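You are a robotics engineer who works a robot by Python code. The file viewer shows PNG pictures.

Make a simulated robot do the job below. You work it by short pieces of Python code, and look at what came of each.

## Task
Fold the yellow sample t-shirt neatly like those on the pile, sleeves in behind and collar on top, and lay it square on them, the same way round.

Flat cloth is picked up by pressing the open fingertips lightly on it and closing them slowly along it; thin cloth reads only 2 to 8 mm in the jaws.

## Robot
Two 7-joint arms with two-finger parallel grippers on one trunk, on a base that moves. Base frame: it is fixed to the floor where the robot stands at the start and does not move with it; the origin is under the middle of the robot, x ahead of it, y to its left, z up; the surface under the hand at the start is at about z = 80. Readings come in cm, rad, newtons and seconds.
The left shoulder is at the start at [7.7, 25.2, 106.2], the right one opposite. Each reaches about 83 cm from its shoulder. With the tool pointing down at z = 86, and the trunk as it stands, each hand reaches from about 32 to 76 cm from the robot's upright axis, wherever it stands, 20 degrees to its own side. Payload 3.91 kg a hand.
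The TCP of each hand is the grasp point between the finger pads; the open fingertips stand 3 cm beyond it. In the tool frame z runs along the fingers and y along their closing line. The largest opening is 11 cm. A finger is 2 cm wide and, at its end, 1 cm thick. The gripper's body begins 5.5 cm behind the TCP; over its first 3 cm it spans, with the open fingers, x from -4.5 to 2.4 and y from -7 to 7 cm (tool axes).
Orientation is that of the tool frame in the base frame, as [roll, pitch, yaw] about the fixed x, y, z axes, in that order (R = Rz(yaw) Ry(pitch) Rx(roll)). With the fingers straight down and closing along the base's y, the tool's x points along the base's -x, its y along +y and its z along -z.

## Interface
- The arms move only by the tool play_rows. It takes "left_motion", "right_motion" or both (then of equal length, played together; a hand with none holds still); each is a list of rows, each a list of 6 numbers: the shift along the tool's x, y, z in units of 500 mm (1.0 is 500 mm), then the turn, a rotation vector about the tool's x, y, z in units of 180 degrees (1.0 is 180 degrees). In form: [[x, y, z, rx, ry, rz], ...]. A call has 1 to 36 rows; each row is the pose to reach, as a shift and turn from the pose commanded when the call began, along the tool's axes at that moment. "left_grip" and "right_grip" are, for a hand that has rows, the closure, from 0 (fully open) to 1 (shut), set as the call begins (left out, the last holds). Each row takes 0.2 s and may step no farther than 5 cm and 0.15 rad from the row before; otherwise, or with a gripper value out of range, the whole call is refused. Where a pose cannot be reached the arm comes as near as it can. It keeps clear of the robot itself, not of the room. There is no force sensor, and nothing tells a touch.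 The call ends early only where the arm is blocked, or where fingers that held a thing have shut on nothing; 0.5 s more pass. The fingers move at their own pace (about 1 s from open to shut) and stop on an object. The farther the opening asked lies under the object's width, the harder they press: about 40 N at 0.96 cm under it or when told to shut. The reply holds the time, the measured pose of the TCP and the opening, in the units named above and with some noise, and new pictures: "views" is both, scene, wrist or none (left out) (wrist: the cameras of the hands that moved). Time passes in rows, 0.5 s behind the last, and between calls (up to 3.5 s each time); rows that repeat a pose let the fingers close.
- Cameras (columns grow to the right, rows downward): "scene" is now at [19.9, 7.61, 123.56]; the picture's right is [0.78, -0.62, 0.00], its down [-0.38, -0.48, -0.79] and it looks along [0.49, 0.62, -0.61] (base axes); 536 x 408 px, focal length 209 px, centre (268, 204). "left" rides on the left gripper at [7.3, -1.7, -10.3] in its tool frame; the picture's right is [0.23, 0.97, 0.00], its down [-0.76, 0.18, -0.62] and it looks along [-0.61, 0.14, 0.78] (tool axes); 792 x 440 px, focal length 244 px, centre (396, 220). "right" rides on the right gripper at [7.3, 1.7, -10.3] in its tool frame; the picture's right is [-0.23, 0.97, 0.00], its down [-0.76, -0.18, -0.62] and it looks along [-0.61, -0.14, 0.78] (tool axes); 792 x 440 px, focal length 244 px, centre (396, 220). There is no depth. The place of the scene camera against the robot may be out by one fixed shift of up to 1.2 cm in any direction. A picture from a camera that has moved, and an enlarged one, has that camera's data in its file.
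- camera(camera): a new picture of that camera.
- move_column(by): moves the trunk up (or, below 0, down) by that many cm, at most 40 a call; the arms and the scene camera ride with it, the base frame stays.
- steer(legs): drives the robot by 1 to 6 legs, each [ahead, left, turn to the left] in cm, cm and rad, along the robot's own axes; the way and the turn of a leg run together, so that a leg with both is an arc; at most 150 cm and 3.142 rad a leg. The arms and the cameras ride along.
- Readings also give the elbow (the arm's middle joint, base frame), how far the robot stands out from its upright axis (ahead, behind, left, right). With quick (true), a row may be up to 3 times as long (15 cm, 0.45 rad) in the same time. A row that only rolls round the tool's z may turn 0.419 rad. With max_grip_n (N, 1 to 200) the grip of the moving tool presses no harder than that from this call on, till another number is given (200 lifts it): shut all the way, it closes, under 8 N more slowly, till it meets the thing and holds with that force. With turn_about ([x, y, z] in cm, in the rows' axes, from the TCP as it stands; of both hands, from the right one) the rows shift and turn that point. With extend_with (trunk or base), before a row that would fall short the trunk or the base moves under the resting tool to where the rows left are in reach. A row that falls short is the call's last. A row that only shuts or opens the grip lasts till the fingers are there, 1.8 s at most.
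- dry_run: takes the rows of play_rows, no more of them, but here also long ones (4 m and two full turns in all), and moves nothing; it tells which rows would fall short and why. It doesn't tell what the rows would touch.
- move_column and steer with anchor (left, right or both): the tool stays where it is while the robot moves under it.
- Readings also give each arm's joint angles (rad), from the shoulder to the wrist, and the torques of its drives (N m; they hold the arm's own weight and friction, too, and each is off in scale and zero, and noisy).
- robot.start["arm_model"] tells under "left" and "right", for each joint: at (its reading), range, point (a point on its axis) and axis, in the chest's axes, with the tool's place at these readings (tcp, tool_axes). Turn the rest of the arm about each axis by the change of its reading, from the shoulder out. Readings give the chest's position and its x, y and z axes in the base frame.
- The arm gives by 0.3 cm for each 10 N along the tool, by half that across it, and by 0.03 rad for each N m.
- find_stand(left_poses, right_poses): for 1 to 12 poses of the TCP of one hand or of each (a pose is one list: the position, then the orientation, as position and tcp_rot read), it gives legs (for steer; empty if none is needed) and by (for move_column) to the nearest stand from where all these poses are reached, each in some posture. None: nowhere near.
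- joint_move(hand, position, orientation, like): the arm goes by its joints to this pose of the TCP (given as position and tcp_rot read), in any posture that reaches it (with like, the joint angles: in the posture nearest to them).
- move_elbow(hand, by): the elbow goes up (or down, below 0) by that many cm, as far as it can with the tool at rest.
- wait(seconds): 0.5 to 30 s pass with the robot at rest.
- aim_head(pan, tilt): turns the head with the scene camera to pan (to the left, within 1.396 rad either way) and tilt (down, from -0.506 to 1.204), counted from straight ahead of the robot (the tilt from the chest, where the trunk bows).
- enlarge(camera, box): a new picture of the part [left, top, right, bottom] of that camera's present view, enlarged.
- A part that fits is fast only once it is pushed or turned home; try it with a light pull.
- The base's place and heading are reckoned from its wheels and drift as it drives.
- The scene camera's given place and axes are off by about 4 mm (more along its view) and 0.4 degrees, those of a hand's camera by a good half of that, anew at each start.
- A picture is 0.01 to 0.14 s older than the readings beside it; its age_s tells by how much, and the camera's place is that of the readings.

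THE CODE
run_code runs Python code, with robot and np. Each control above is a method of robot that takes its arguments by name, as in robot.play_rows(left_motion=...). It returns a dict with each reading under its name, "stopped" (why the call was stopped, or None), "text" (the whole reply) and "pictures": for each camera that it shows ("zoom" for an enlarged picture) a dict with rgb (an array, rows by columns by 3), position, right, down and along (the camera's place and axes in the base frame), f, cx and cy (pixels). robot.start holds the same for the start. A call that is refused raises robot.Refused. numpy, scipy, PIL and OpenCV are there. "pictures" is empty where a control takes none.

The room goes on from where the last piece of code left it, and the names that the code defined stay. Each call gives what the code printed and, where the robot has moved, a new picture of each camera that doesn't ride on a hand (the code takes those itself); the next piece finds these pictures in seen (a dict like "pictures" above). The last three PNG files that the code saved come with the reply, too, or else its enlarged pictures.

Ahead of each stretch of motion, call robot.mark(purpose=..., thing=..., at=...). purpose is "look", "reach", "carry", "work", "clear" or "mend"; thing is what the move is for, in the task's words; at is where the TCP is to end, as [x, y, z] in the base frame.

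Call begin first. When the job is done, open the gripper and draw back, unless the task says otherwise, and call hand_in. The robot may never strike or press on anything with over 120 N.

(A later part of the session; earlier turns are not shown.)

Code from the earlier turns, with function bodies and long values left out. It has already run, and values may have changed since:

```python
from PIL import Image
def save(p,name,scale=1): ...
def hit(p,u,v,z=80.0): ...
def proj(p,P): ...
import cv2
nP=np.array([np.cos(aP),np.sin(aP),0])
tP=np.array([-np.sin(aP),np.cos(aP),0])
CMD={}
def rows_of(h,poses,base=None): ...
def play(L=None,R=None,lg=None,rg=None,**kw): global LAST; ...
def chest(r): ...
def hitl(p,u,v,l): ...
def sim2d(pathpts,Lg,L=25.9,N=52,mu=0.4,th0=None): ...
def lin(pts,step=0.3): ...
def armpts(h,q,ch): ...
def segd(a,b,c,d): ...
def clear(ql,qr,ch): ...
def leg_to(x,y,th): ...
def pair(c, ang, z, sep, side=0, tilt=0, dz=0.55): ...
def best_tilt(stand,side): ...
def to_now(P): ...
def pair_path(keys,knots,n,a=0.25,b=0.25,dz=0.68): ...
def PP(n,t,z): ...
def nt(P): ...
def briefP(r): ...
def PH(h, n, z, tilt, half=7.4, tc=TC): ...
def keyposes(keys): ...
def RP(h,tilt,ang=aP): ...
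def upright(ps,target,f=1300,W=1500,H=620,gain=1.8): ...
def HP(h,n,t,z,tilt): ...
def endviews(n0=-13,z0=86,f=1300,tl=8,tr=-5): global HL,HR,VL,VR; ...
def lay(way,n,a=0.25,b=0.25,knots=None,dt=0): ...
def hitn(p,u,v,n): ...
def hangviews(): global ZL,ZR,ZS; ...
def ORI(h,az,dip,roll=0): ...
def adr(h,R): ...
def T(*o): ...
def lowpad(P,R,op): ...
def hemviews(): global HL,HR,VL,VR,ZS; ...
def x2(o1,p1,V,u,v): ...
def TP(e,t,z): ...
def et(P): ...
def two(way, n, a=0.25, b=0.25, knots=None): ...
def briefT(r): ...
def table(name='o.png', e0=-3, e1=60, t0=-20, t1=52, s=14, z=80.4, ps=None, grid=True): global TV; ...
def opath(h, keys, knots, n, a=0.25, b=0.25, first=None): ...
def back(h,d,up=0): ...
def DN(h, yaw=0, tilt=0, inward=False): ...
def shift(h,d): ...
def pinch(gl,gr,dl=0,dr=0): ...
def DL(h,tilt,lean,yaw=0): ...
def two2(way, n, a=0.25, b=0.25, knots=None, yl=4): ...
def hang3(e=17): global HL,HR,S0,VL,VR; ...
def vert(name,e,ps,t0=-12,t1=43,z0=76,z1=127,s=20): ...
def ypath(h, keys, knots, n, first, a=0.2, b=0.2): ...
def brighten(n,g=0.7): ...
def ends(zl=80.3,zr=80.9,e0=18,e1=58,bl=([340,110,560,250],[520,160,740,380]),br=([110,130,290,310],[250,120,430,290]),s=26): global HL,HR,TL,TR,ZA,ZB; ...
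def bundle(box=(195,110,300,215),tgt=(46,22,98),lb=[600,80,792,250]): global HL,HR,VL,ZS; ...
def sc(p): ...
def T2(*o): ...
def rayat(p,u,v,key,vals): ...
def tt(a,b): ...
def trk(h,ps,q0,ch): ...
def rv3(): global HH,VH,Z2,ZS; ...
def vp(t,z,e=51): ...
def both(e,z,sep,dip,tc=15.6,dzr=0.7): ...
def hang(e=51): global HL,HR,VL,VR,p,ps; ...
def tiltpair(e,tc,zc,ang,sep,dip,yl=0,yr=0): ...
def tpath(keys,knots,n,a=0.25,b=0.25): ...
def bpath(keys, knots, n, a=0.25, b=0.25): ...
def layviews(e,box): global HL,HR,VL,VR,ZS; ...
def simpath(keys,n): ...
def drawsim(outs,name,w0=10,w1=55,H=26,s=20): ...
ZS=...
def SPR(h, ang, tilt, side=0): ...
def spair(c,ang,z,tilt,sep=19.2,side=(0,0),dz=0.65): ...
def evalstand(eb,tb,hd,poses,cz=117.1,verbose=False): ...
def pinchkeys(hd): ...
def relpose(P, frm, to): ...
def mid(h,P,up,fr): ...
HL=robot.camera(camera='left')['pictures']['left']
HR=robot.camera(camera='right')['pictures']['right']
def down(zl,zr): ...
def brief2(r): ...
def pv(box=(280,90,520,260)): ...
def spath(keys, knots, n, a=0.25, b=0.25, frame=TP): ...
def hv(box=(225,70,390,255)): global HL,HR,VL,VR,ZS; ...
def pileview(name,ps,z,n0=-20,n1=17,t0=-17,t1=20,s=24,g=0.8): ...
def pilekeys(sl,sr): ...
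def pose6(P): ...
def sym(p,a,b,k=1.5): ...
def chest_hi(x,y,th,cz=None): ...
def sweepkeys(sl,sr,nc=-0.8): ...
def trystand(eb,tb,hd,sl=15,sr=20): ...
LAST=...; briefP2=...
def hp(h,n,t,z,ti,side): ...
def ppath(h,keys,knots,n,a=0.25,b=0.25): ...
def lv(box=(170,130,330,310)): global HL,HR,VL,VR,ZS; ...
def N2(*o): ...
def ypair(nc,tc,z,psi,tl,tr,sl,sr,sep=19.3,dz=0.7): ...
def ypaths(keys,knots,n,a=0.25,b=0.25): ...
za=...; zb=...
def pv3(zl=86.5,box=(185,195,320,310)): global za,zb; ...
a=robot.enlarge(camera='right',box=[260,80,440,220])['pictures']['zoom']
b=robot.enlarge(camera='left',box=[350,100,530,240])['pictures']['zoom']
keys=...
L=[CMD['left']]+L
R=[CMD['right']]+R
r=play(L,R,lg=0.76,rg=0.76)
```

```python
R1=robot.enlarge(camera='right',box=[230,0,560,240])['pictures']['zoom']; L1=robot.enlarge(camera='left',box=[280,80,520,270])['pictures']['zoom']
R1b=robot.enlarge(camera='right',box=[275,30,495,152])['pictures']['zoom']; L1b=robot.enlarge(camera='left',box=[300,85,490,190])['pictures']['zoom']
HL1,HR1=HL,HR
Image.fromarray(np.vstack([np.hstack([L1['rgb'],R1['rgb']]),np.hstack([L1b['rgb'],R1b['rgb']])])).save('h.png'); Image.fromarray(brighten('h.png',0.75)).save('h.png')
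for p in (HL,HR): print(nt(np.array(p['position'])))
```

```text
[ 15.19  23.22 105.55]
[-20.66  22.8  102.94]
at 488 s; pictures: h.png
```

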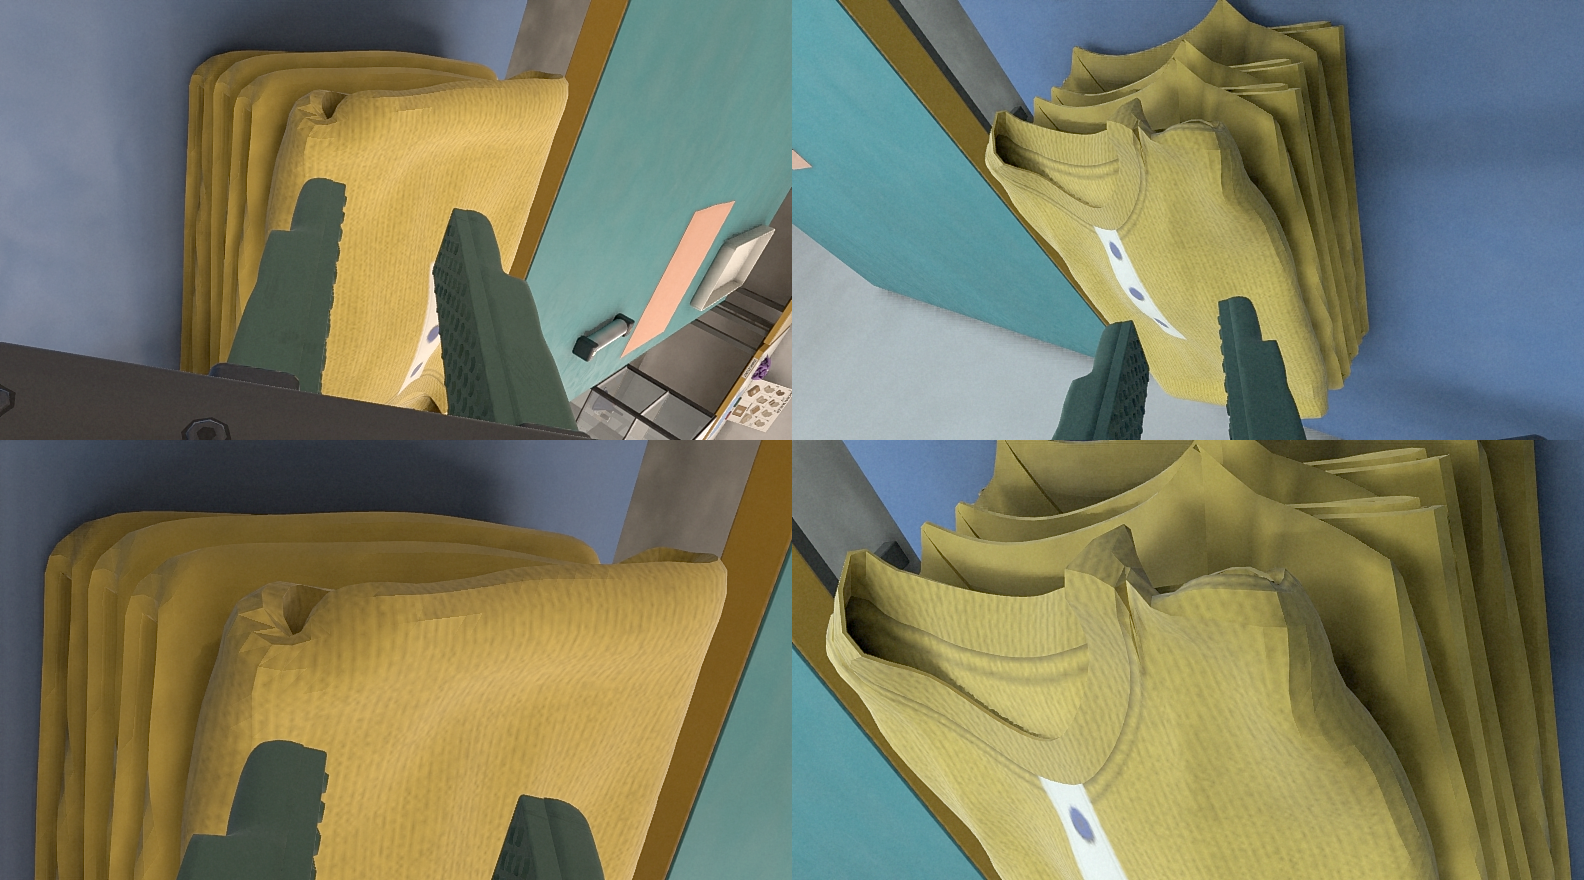

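```python
print('btn1',N2((L1,417,370),(R1,1117-792,250)))
print('btn2',N2((L1,433,333),(R1,1136-792,294)))
print('plk top L',N2((L1,398,394),(R1,1118-792,230)))
print('far crease corner',N2((L1,566,82),(R1,1165-792,392)))
print('near crease corner',N2((L1,322,122),(R1,1322-792,412)))
for z in (87,88,89,90): print(z,'near crease',nt(hit(L1b,290,640-440,z)),'near side',nt(hit(L1b,195,720-440,z)),nt(hit(R1,1300-792,290,z)),'sh',nt(hit(R1b,1290-792,575-440,z)),'collar',nt(hit(R1b,1125-792,528-440,z)),nt(hit(R1b,848-792,552-440,z)))
print('collar near tip',N2((R1b,1125-792,528-440),(zb_old if 'zb_old' in globals() else R1b,1125-792,528-440)) if False else '')
```

```text
btn1 (array([-6.48,  0.3 , 89.14]), [[5.5, 2.0], [5.0, -3.0]])
btn2 (array([-3.27,  0.27, 89.77]), [[7.7, 2.8], [6.1, -3.7]])
plk top L (array([-7.97,  1.52, 89.03]), [[5.4, 1.9], [5.3, -3.1]])
far crease corner (array([10.71, -5.35, 90.29]), [[13.2, 4.5], [6.0, -3.9]])
near crease corner (array([ 9.47, 10.07, 88.97]), [[-3.1, -0.5], [-1.5, 0.5]])
87 near crease [ 8.75  8.16 87.  ] near side [ 7.16 10.62 87.  ] [-1.79 10.36 87.  ] sh [-11.84   9.27  87.  ] collar [-13.46   5.23  87.  ] [-14.47  -6.16  87.  ]
88 near crease [ 9.1   8.97 88.  ] near side [ 7.59 11.3  88.  ] [-2.98 11.14 88.  ] sh [-12.39  10.12  88.  ] collar [-13.91   6.33  88.  ] [-14.86  -4.34  88.  ]
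89 near crease [ 9.45  9.78 89.  ] near side [ 8.02 11.98 89.  ] [-4.16 11.92 89.  ] sh [-12.94  10.97  89.  ] collar [-14.36   7.43  89.  ] [-15.25  -2.52  89.  ]
90 near crease [ 9.79 10.6  90.  ] near side [ 8.45 12.66 90.  ] [-5.34 12.7  90.  ] sh [-13.5   11.82  90.  ] collar [-14.81   8.53  90.  ] [-15.63  -0.71  90.  ]
collar near tip
at 488 s; pictures: none, as the robot has not moved
```

```python
def relp(P):
    x,y,th=LAST['robot x, y, heading']; d=np.array(P[:2])-[x,y]; return np.round([d[0]*np.cos(th)+d[1]*np.sin(th),-d[0]*np.sin(th)+d[1]*np.cos(th),P[2]],1)
for end in [(-18,-16,101,5,18),(-20,-18,101,0,20),(-17,-20,102,-5,20),(-22,-14,101,5,25)]:
    keys=[(-10.55,13,96.7,39,20),(-14.5,6,101.5,28,20),end]
    R=ppath('right',keys,[0,0.33,1],13,a=0.25,b=0.3)
    print(end,relp(R[-1][0]),et(R[-1][0]))
    print(robot.dry_run(right_motion=rows_of('right',R))['text'][:300])
    trk('right',R,LAST['right_joint angles'],chest(LAST))
```

```text
(-18, -16, 101, 5, 18) [ 60.2 -16.4 103.8] [ 22.66 -58.27 103.84]
every row is in reach
right [ 2.02  0.63 -1.46  1.57  1.46 -1.41  0.19] err 0.0 elbow [-13.66 -60.36 117.84] lowest 117.8
(-20, -18, 101, 0, 20) [ 60.3 -19.5 103.8] [ 20.65 -60.61 103.82]
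every row is in reach
right [ 1.99  0.72 -1.42  1.55  1.55 -1.38  0.06] err 0.0 elbow [-16.35 -61.1  117.01] lowest 117.0
(-17, -20, 102, -5, 20) [ 64.  -19.  104.8] [ 23.75 -62.75 104.81]
every row is in reach
right [ 1.98  0.6  -1.36  1.28  1.63 -1.42 -0.11] err 0.0 elbow [-12.63 -60.04 116.93] lowest 116.9
(-22, -14, 101, 5, 25) [ 55.7 -18.  103.7] [ 18.24 -56.45 103.71]
every row is in reach
right [ 2.    0.82 -1.46  1.86  1.41 -1.29  0.31] err 0.0 elbow [-19.76 -61.67 117.17] lowest 117.2
at 488 s; pictures: scene
```

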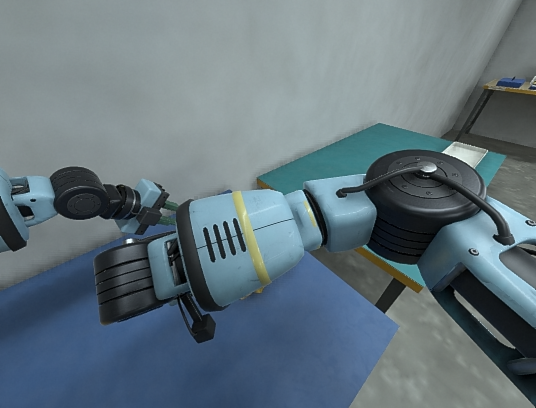

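```python
keys=[(-10.55,13,96.7,39,20),(-14.5,6,101.5,28,20),(-20,-18,101,0,20)]
R=ppath('right',keys,[0,0.33,1],13,a=0.25,b=0.3)
robot.mark(purpose='clear',thing='yellow sample t-shirt',at=[float(x) for x in R[-1][0]])
r=play(None,R); briefP2(r)
ZS=robot.enlarge(camera='scene',box=[185,195,320,310])['pictures']['zoom']; save(ZS,'s.png',2.4); Image.fromarray(brighten('s.png',0.7)).save('s.png')
HR=robot.camera(camera='right')['pictures']['right']; HL=robot.camera(camera='left')['pictures']['left']
Image.fromarray(np.hstack([HL['rgb'],HR['rgb']])).save('h.png'); Image.fromarray(brighten('h.png',0.75)).save('h.png')
pileview('o.png',[sc(ZS)],88.5)
```

```text
t 491.1 None
left [ 8.75 13.02 96.01] err [-0.    0.02  0.01] open 2.63 [2.201, 1.007, -1.97, 1.836, 1.489, -0.599, -1.532] elbow [ 42.43  16.01 119.5 ]
right [-20.02 -18.08 101.02] err [-0.01 -0.07  0.02] open 2.63 [2.023, 0.721, -1.463, 1.55, 1.567, -1.351, 0.061] elbow [-16.57 -61.09 117.61]
at 491 s; pictures: scene, s.png, h.png, o.png
```

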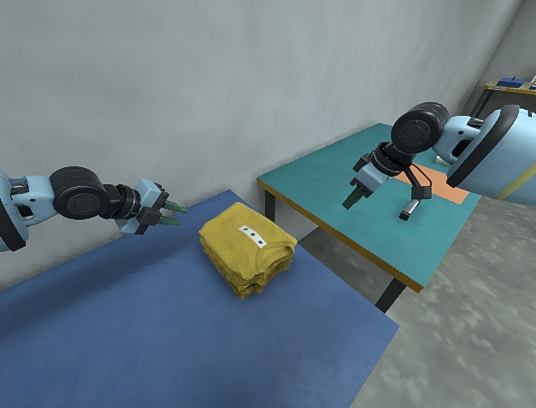

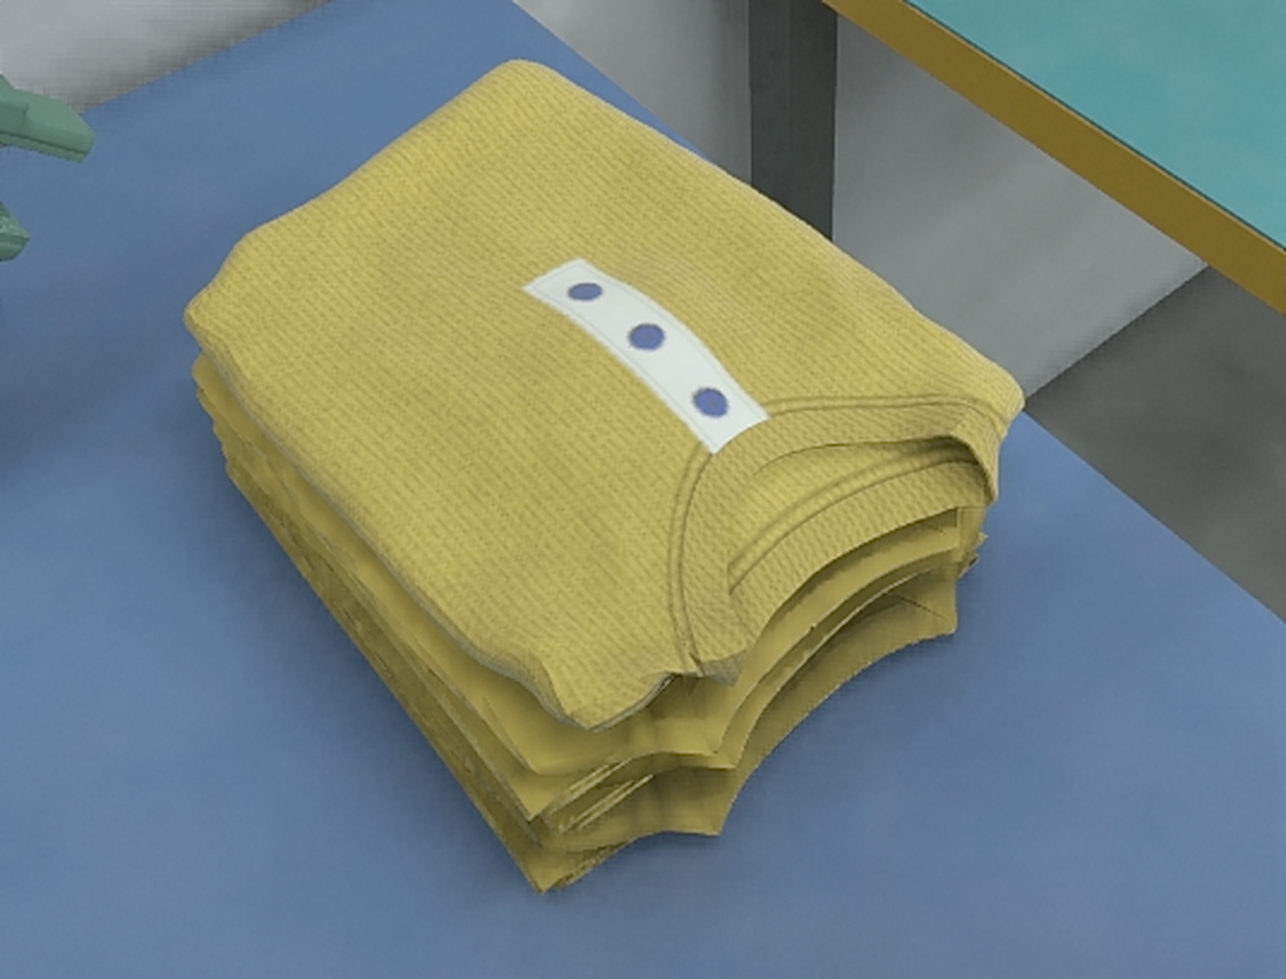

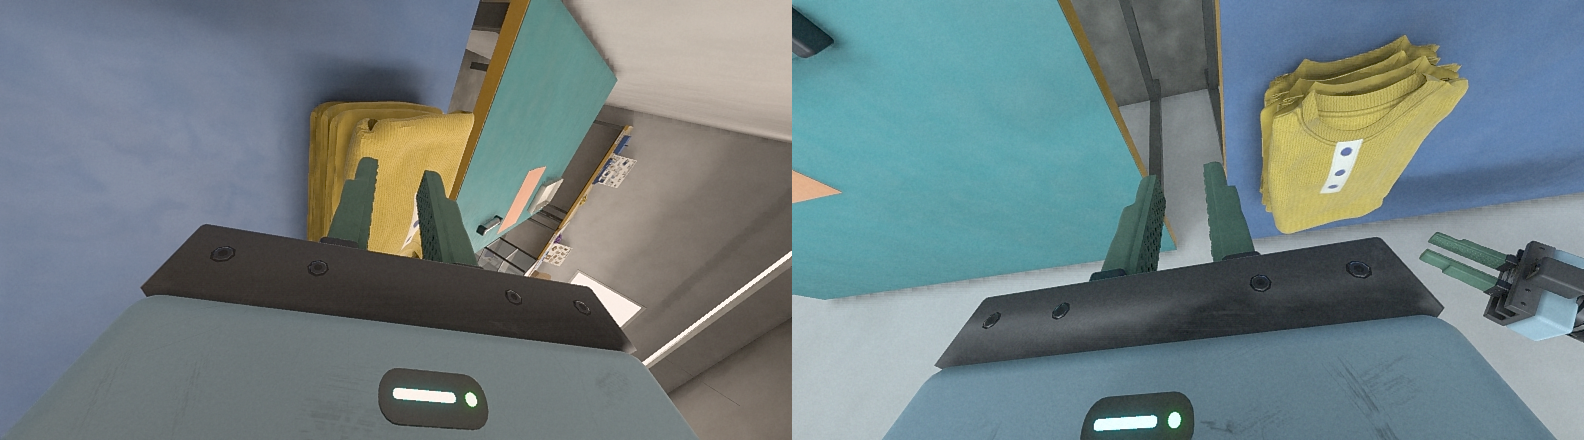

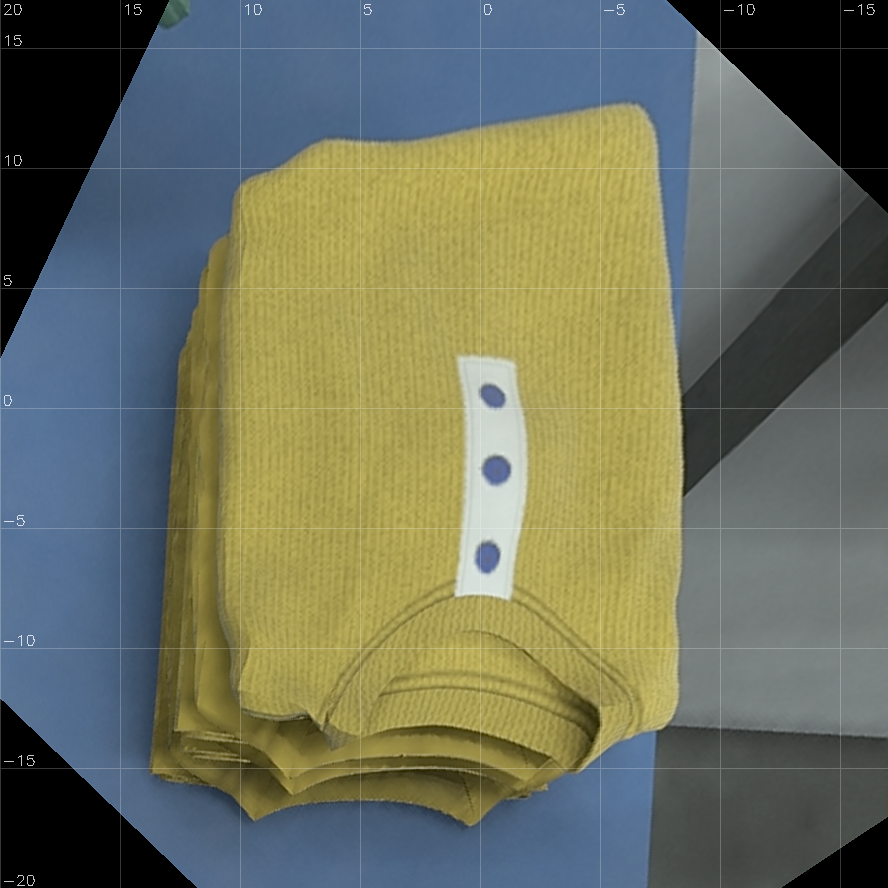

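```python
R2=robot.enlarge(camera='right',box=[400,20,780,245])['pictures']['zoom']
R2b=robot.enlarge(camera='right',box=[455,25,690,155])['pictures']['zoom']
R2c=robot.enlarge(camera='right',box=[430,120,650,242])['pictures']['zoom']
save(R2,'a.png',2.0); Image.fromarray(brighten('a.png',0.8)).save('a.png')
save(R2b,'b.png',2.0); Image.fromarray(brighten('b.png',0.8)).save('b.png')
pileview('o.png',[HR,R2],88.8)
print(nt(np.array(HR['position'])), nt(np.array(sc(ZS)['position'])))
```

```text
[-31.51 -16.2  110.96] [-35.34  24.82 133.28]
at 491 s; pictures: a.png, b.png, o.png
```

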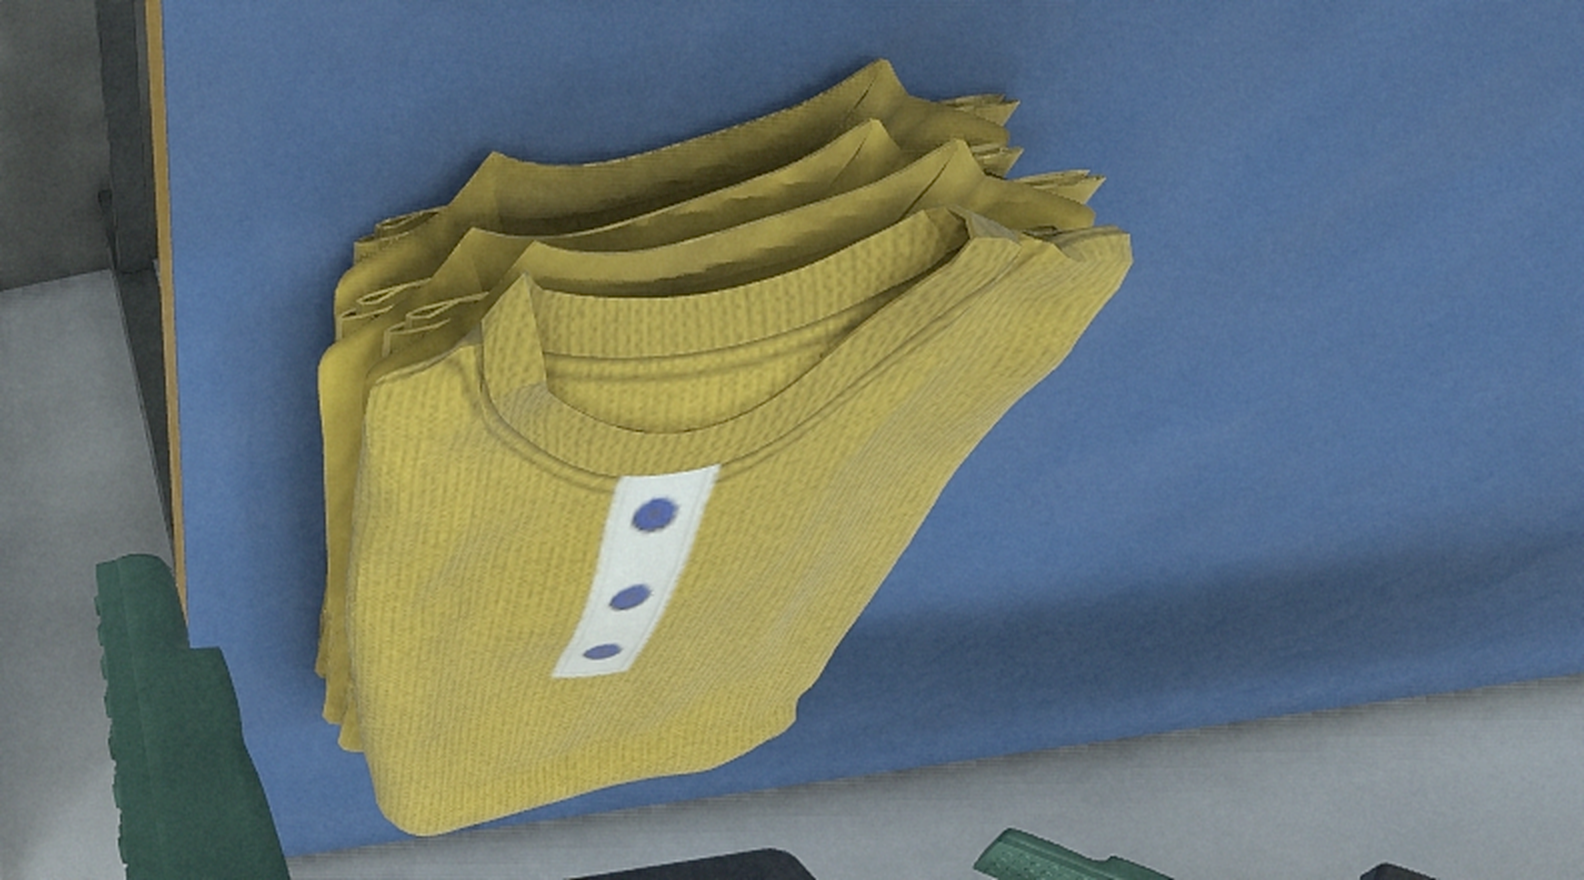

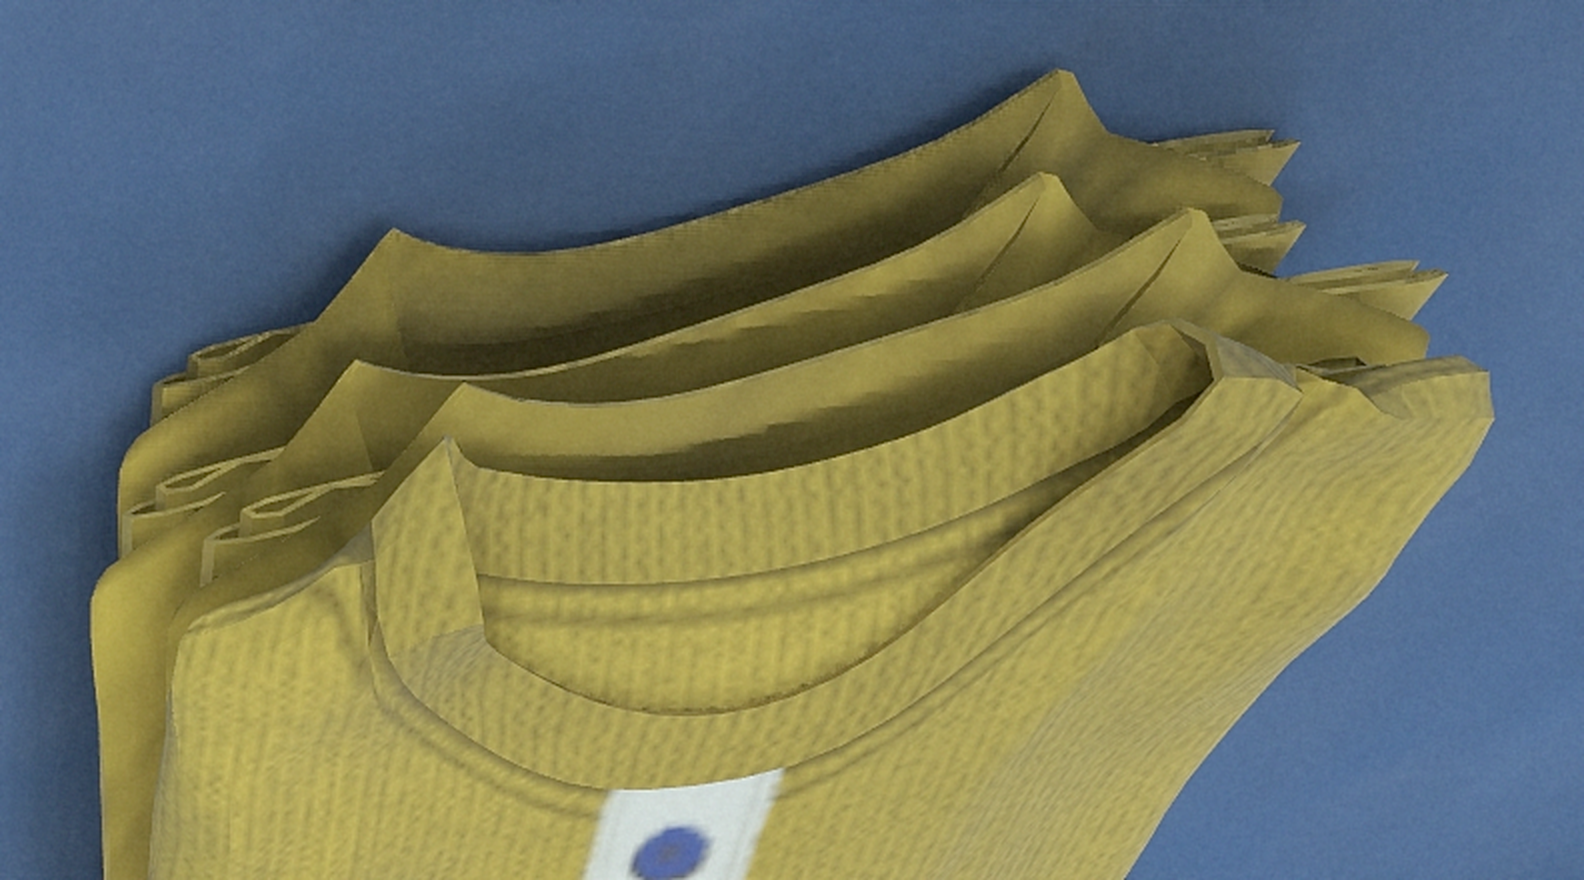

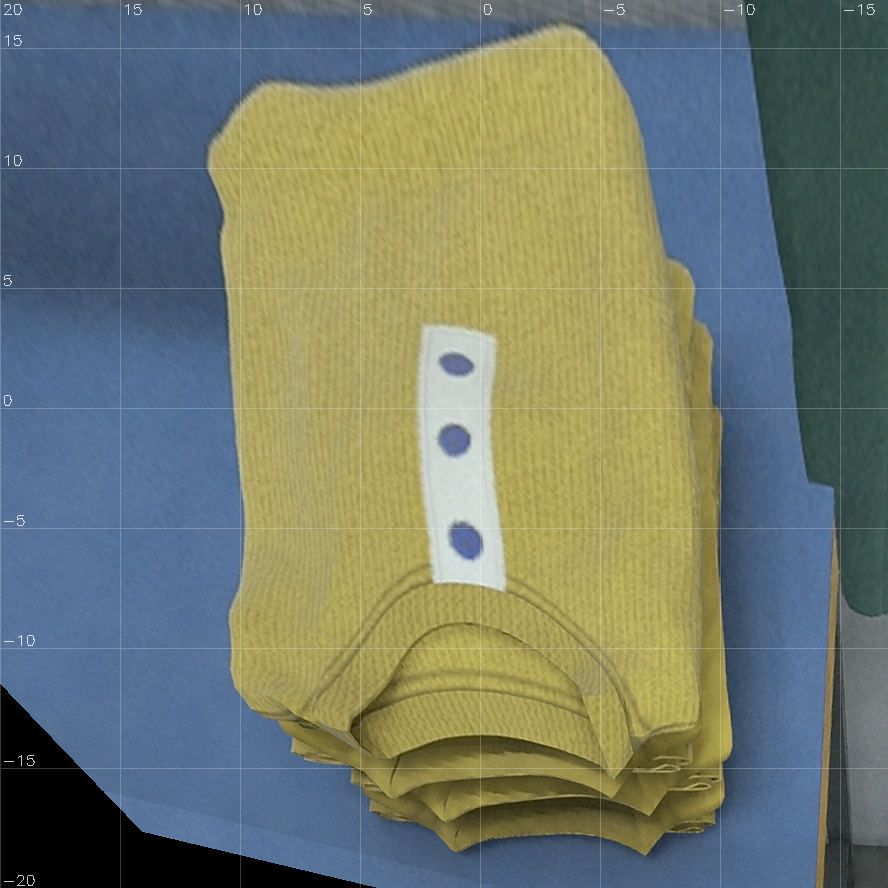

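```python
S=sc(ZS)
pts={'btn1':((711,402),(655,514)),'btn2':((647,337),(629,597)),'btn3':((585,291),(602,651)),
'near shoulder':((590,728),(1130,240)),'far shoulder':((1024,400),(372,385)),'far collar tip':((995,503),(527,274)),'near collar tip':((735,685),(950,206)),
'far crease':((520,60),(420,835)),'near crease':((186,315),(797,715)),'crease bump':((247,233),(710,770)),
'pile3 near tip':((718,755),(957,140)),'pile3 far tip':((957,550),(537,241)),'pile1 near tip':((719,835),(884,60)),'pile1 far tip':((957,632),(492,152)),'pile3 hem corner':((530,818),(1104,177))}
for k,(a,b) in pts.items(): print(k,N2((S,a[0]/2.4,a[1]/2.4),(R2,b[0]/2,b[1]/2)))
```

```text
btn1 (array([-6.59,  0.07, 89.41]), [[-0.7, -2.2], [0.8, -3.0]])
btn2 (array([-3.43,  0.02, 90.01]), [[-0.7, -2.8], [0.9, -3.4]])
btn3 (array([-0.27,  0.06, 89.87]), [[-0.6, -2.9], [0.8, -3.2]])
near shoulder (array([-12.37,   9.87,  88.59]), [[-1.0, -2.1], [1.5, -3.4]])
far shoulder (array([-12.44,  -8.62,  87.53]), [[-1.4, -3.1], [0.8, -5.1]])
far collar tip (array([-14.53,  -4.77,  87.3 ]), [[-1.0, -2.0], [0.7, -3.5]])
near collar tip (array([-13.67,   5.64,  87.45]), [[-0.8, -1.5], [0.9, -2.6]])
far crease (array([10.2 , -5.4 , 90.99]), [[-0.2, -3.8], [0.9, -3.7]])
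near crease (array([ 8.18, 10.34, 89.5 ]), [[-0.1, -0.3], [0.1, -0.4]])
crease bump (array([ 9.55,  7.02, 90.48]), [[-0.4, -3.4], [0.9, -3.2]])
pile3 near tip (array([-14.02,   6.68,  85.39]), [[-0.8, -1.5], [0.9, -2.6]])
pile3 far tip (array([-14.01,  -3.74,  85.3 ]), [[-1.0, -1.8], [0.6, -3.1]])
pile1 near tip (array([-14.17,   6.89,  81.28]), [[-0.7, -1.3], [0.7, -2.3]])
pile1 far tip (array([-14.38,  -3.72,  81.17]), [[-1.0, -1.7], [0.4, -3.0]])
pile3 hem corner (array([-11.66,  11.74,  85.13]), [[-0.6, -1.3], [0.9, -2.0]])
at 491 s; pictures: none, as the robot has not moved
```

```python
from scipy.ndimage import gaussian_filter
def avg(cam,box,k=5):
    ps=[robot.enlarge(camera=cam,box=box)['pictures']['zoom'] for _ in range(k)]
    p=dict(ps[0]); p['rgb']=np.mean([q['rgb'].astype(np.float32) for q in ps],0); return p
SA=sc(avg('scene',[195,200,305,284])); RA=avg('right',[410,60,710,240])
def ortho(p,z,dn=0,dt=0,n0=-16,n1=13,t0=-10,t1=13,s=16):
    W=int((t1-t0)*s);H=int((n1-n0)*s); tt_,nn=np.meshgrid(t1-(np.arange(W)+.5)/s+dt,n1-(np.arange(H)+.5)/s+dn)
    P=PP(0,0,z)+nn[...,None]*nP+tt_[...,None]*tP
    D=P-np.array(p['position']); zz=D@np.array(p['along']); u=p['cx']+p['f']*(D@np.array(p['right']))/zz-.5; v=p['cy']+p['f']*(D@np.array(p['down']))/zz-.5
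    g=np.log(p['rgb'][...,:2].mean(2)+5).astype(np.float32)
    return cv2.remap(g,u.astype(np.float32),v.astype(np.float32),cv2.INTER_CUBIC,borderMode=cv2.BORDER_REPLICATE)
zs=np.arange(86.5,92.01,0.1); best=None
def bp(a): return gaussian_filter(a,1.6)-gaussian_filter(a,6)
def ncc(a,b,s=13): return gaussian_filter(a*b,s)/np.sqrt(gaussian_filter(a*a,s)*gaussian_filter(b*b,s)+1e-12)
C=[]
for z in zs:
    a=bp(ortho(SA,z)); C.append(np.max([ncc(a,bp(ortho(RA,z,dn=dn))) for dn in (0.3,0.4,0.5,0.6,0.7)],0))
C=np.array(C); Z=zs[C.argmax(0)]; Q=C.max(0)
print('t:   ',' '.join('%9d'%t for t in range(9,-9,-2)))
for n in range(10,-14,-2): print('%4d '%n,' '.join('%5.1f(%2d)'%(Z[int((13-n)*16),int((13-t)*16)],100*Q[int((13-n)*16),int((13-t)*16)]) for t in range(9,-9,-2)))
im=cv2.applyColorMap(np.clip((Z-86.5)/5.5*255,0,255).astype(np.uint8),cv2.COLORMAP_JET)[...,::-1]*np.clip(Q*1.6,0,1)[...,None]
g=lambda a: np.repeat(np.clip(128+a*4000,0,255)[...,None],3,2)
Image.fromarray(np.hstack([im,g(bp(ortho(SA,89.5))),g(bp(ortho(RA,89.5,dn=0.5)))]).astype(np.uint8)).save('o.png')
```

```text
t:            9         7         5         3         1        -1        -3        -5        -7
  10   90.4(58)  90.7(62)  90.8(88)  90.7(93)  90.9(79)  91.2(79)  91.3(84)  89.2(60)  89.1(86)
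   8   90.4(35)  90.6(44)  90.8(90)  90.7(93)  91.0(80)  91.3(78)  91.5(74)  89.1(53)  89.0(88)
   6   89.2(51)  86.8(25)  91.3(54)  91.2(30)  88.3(25)  86.5(22)  90.9(17)  89.0(31)  88.8(71)
   4   88.8(43)  89.5(30)  90.2(15)  90.7(19)  90.7(15)  90.9(16)  89.8(18)  91.9(25)  87.1(35)
   2   88.6(60)  88.1(28)  89.8(35)  89.8(50)  89.9(76)  89.8(48)  89.2(16)  92.0(35)  88.6(48)
   0   88.5(62)  91.3(22)  89.8(64)  89.9(72)  89.9(84)  89.7(58)  89.3(26)  86.5(19)  88.5(54)
  -2   88.4(56)  91.5(28)  89.9(65)  90.1(80)  90.0(83)  89.9(73)  89.8(41)  89.0(18)  88.4(48)
  -4   88.2(67)  91.7(23)  89.9(35)  90.0(82)  90.0(96)  89.9(91)  89.9(42)  88.9(41)  88.1(46)
  -6   88.2(71)  91.4(21)  89.6(35)  89.6(52)  89.5(81)  89.2(79)  89.2(43)  88.7(42)  88.0(41)
  -8   88.5(24)  89.0(28)  89.4(48)  89.4(71)  89.3(78)  89.2(73)  88.7(77)  88.1(51)  87.8(29)
 -10   88.8(44)  89.1(65)  89.1(59)  87.5(41)  89.0(58)  88.2(85)  88.4(78)  88.6(64)  87.9(36)
 -12   88.9(61)  89.2(52)  90.1(34)  86.9(75)  86.9(86)  86.8(91)  86.6(78)  89.1(41)  87.5(38)
at 491 s; pictures: o.png
```

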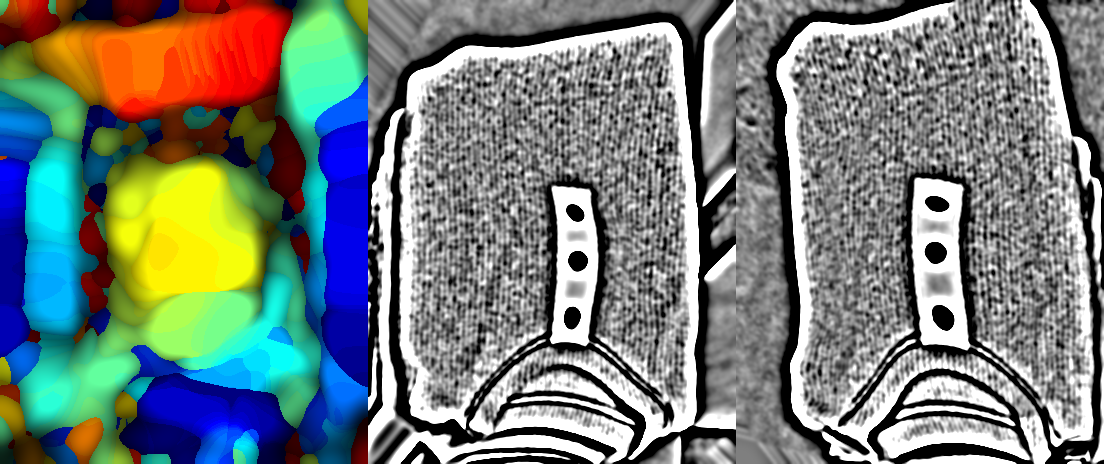

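```python
for ti,sd in [(0,20),(0,30),(4,25),(0,40)]:
    keys=[(8.75,13,96,42,6),(8.7,4,97.5,16,sd*0.7),(8.6,-0.1,94.5,ti,sd),(8.6,-0.1,87.9,ti,sd)]
    L=ppath('left',keys,[0,0.36,0.66,1],14,a=0.2,b=0.3)
    print(ti,sd,robot.dry_run(left_motion=rows_of('left',L))['text'][:400])
    trk('left',L,LAST['left_joint angles'],chest(LAST))
print(robot.start['arm_model']['left'] if False else [j['range'] for j in robot.start['arm_model']['left']['joints']] if 'joints' in robot.start['arm_model']['left'] else robot.start['arm_model']['left'].keys())
```

```text
0 20 every row is in reach
left [ 2.06  0.07 -2.09  0.85  1.61 -1.23 -1.56] err 0.0 elbow [ 34.71 -13.11 117.33] lowest 117.3
0 30 every row is in reach
left [ 2.08  0.06 -2.15  0.97  1.44 -1.22 -1.36] err 0.0 elbow [ 34.44 -13.38 117.9 ] lowest 117.9
4 25 every row is in reach
left [ 2.1   0.12 -2.12  1.03  1.48 -1.14 -1.4 ] err 0.0 elbow [ 35.86 -11.69 118.42] lowest 118.4
0 40 every row is in reach
left [ 2.08  0.03 -2.19  1.05  1.26 -1.26 -1.2 ] err 0.0 elbow [ 33.79 -14.08 117.65] lowest 117.6
dict_keys(['at', 'range', 'point', 'axis', 'slides', 'tcp', 'tool_axes'])
at 491 s; pictures: scene
```

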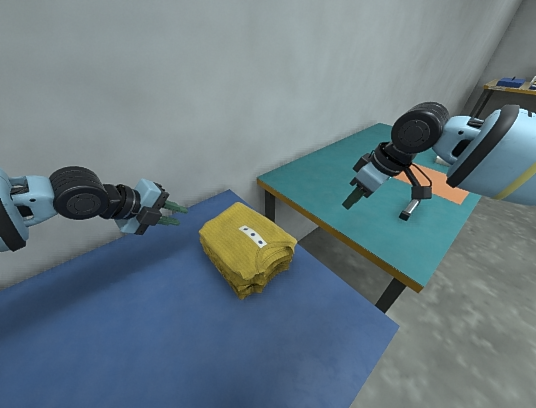

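```python
ti,sd=0,20
keys=[(8.75,13,96,42,6),(8.7,4,97.5,16,sd*0.7),(8.6,-0.1,94.5,ti,sd),(8.6,-0.1,87.9,ti,sd)]
L=ppath('left',keys,[0,0.36,0.66,1],14,a=0.2,b=0.3)
robot.mark(purpose='work',thing='yellow sample t-shirt',at=[float(x) for x in L[-1][0]])
r=play(L,None,lg=0.32); briefP2(r)
ZS=robot.enlarge(camera='scene',box=[185,195,320,310])['pictures']['zoom']; save(ZS,'s.png',2.4); Image.fromarray(brighten('s.png',0.7)).save('s.png')
R3=robot.enlarge(camera='right',box=[400,20,780,245])['pictures']['zoom']; L3=robot.enlarge(camera='left',box=[200,40,600,280])['pictures']['zoom']
Image.fromarray(np.hstack([L3['rgb'],R3['rgb']])).save('h.png'); Image.fromarray(brighten('h.png',0.75)).save('h.png')
```

```text
t 494.3 None
left [ 8.59 -0.14 87.94] err [ 0.01 -0.03  0.04] open 7.45 [2.063, 0.072, -2.089, 0.846, 1.616, -1.225, -1.567] elbow [ 34.68 -13.09 117.29]
right [-20.   -18.04 101.03] err [ 0.   -0.02  0.03] open 2.63 [2.023, 0.721, -1.463, 1.552, 1.566, -1.351, 0.065] elbow [-16.57 -61.09 117.61]
at 495 s; pictures: scene, s.png, h.png
```

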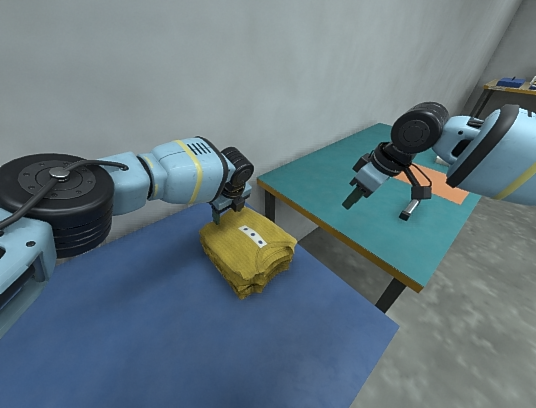

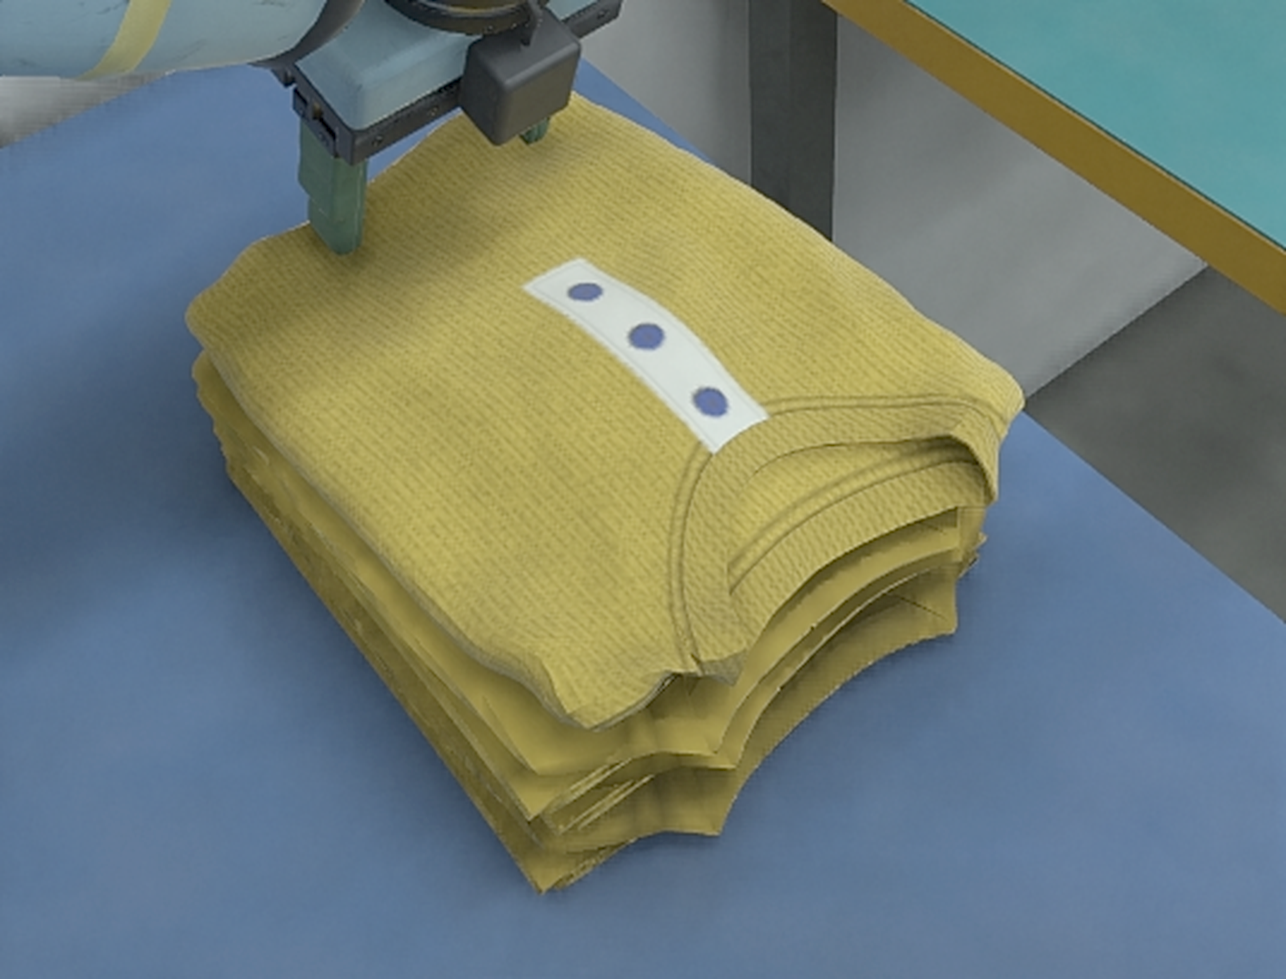

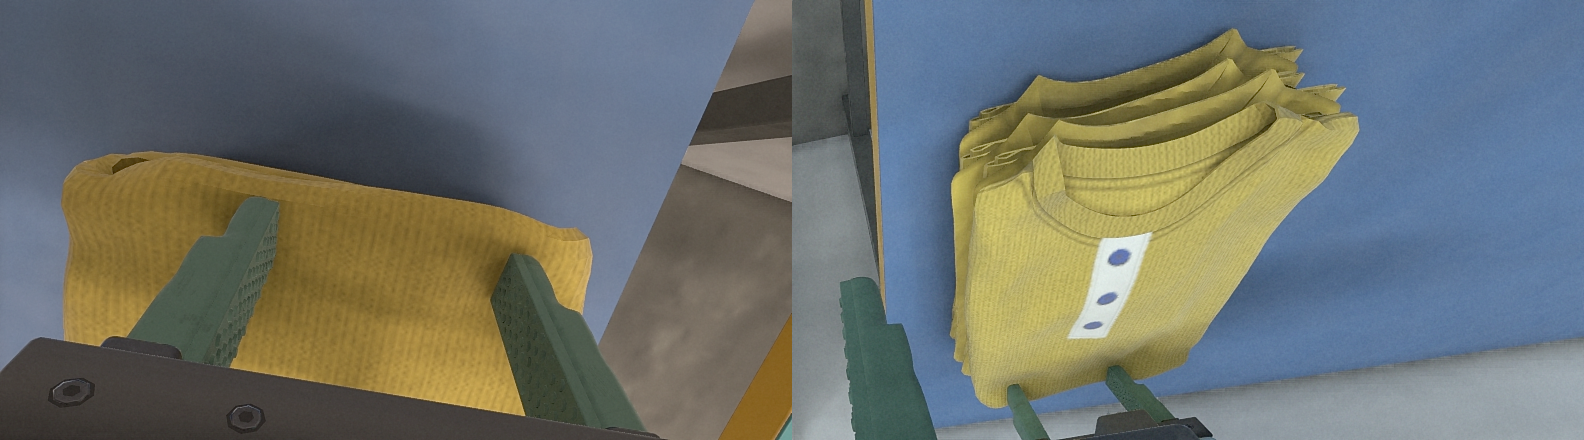

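```python
S=sc(ZS)
R4=robot.enlarge(camera='right',box=[450,170,630,270])['pictures']['zoom']
Z4=robot.enlarge(camera='scene',box=[195,195,265,240])['pictures']['zoom']
save(R4,'a.png',1.6); Image.fromarray(brighten('a.png',0.7)).save('a.png'); save(Z4,'s.png',2.4); Image.fromarray(brighten('s.png',0.7)).save('s.png')
print(N2((S,343/2.4,250/2.4),(R3,1112-792,368)),N2((S,533/2.4,141/2.4),(R3,1013-792,385)))
for n,t in ((8.6,4.1),(8.6,-4.3)): print(proj(S,PP(n,t,87.94))*2.4,proj(R3,PP(n,t,87.94)))
```

```text
(array([ 8.19,  4.31, 88.88]), [[-0.6, -4.2], [1.1, -3.9]]) (array([ 8.09, -4.15, 88.97]), [[-0.4, -3.9], [0.9, -3.8]])
[344.26135458 250.21308352] [312.79574106 358.42243907]
[529.3629402  143.81125801] [216.05214177 374.99322691]
at 495 s; pictures: a.png, s.png
```

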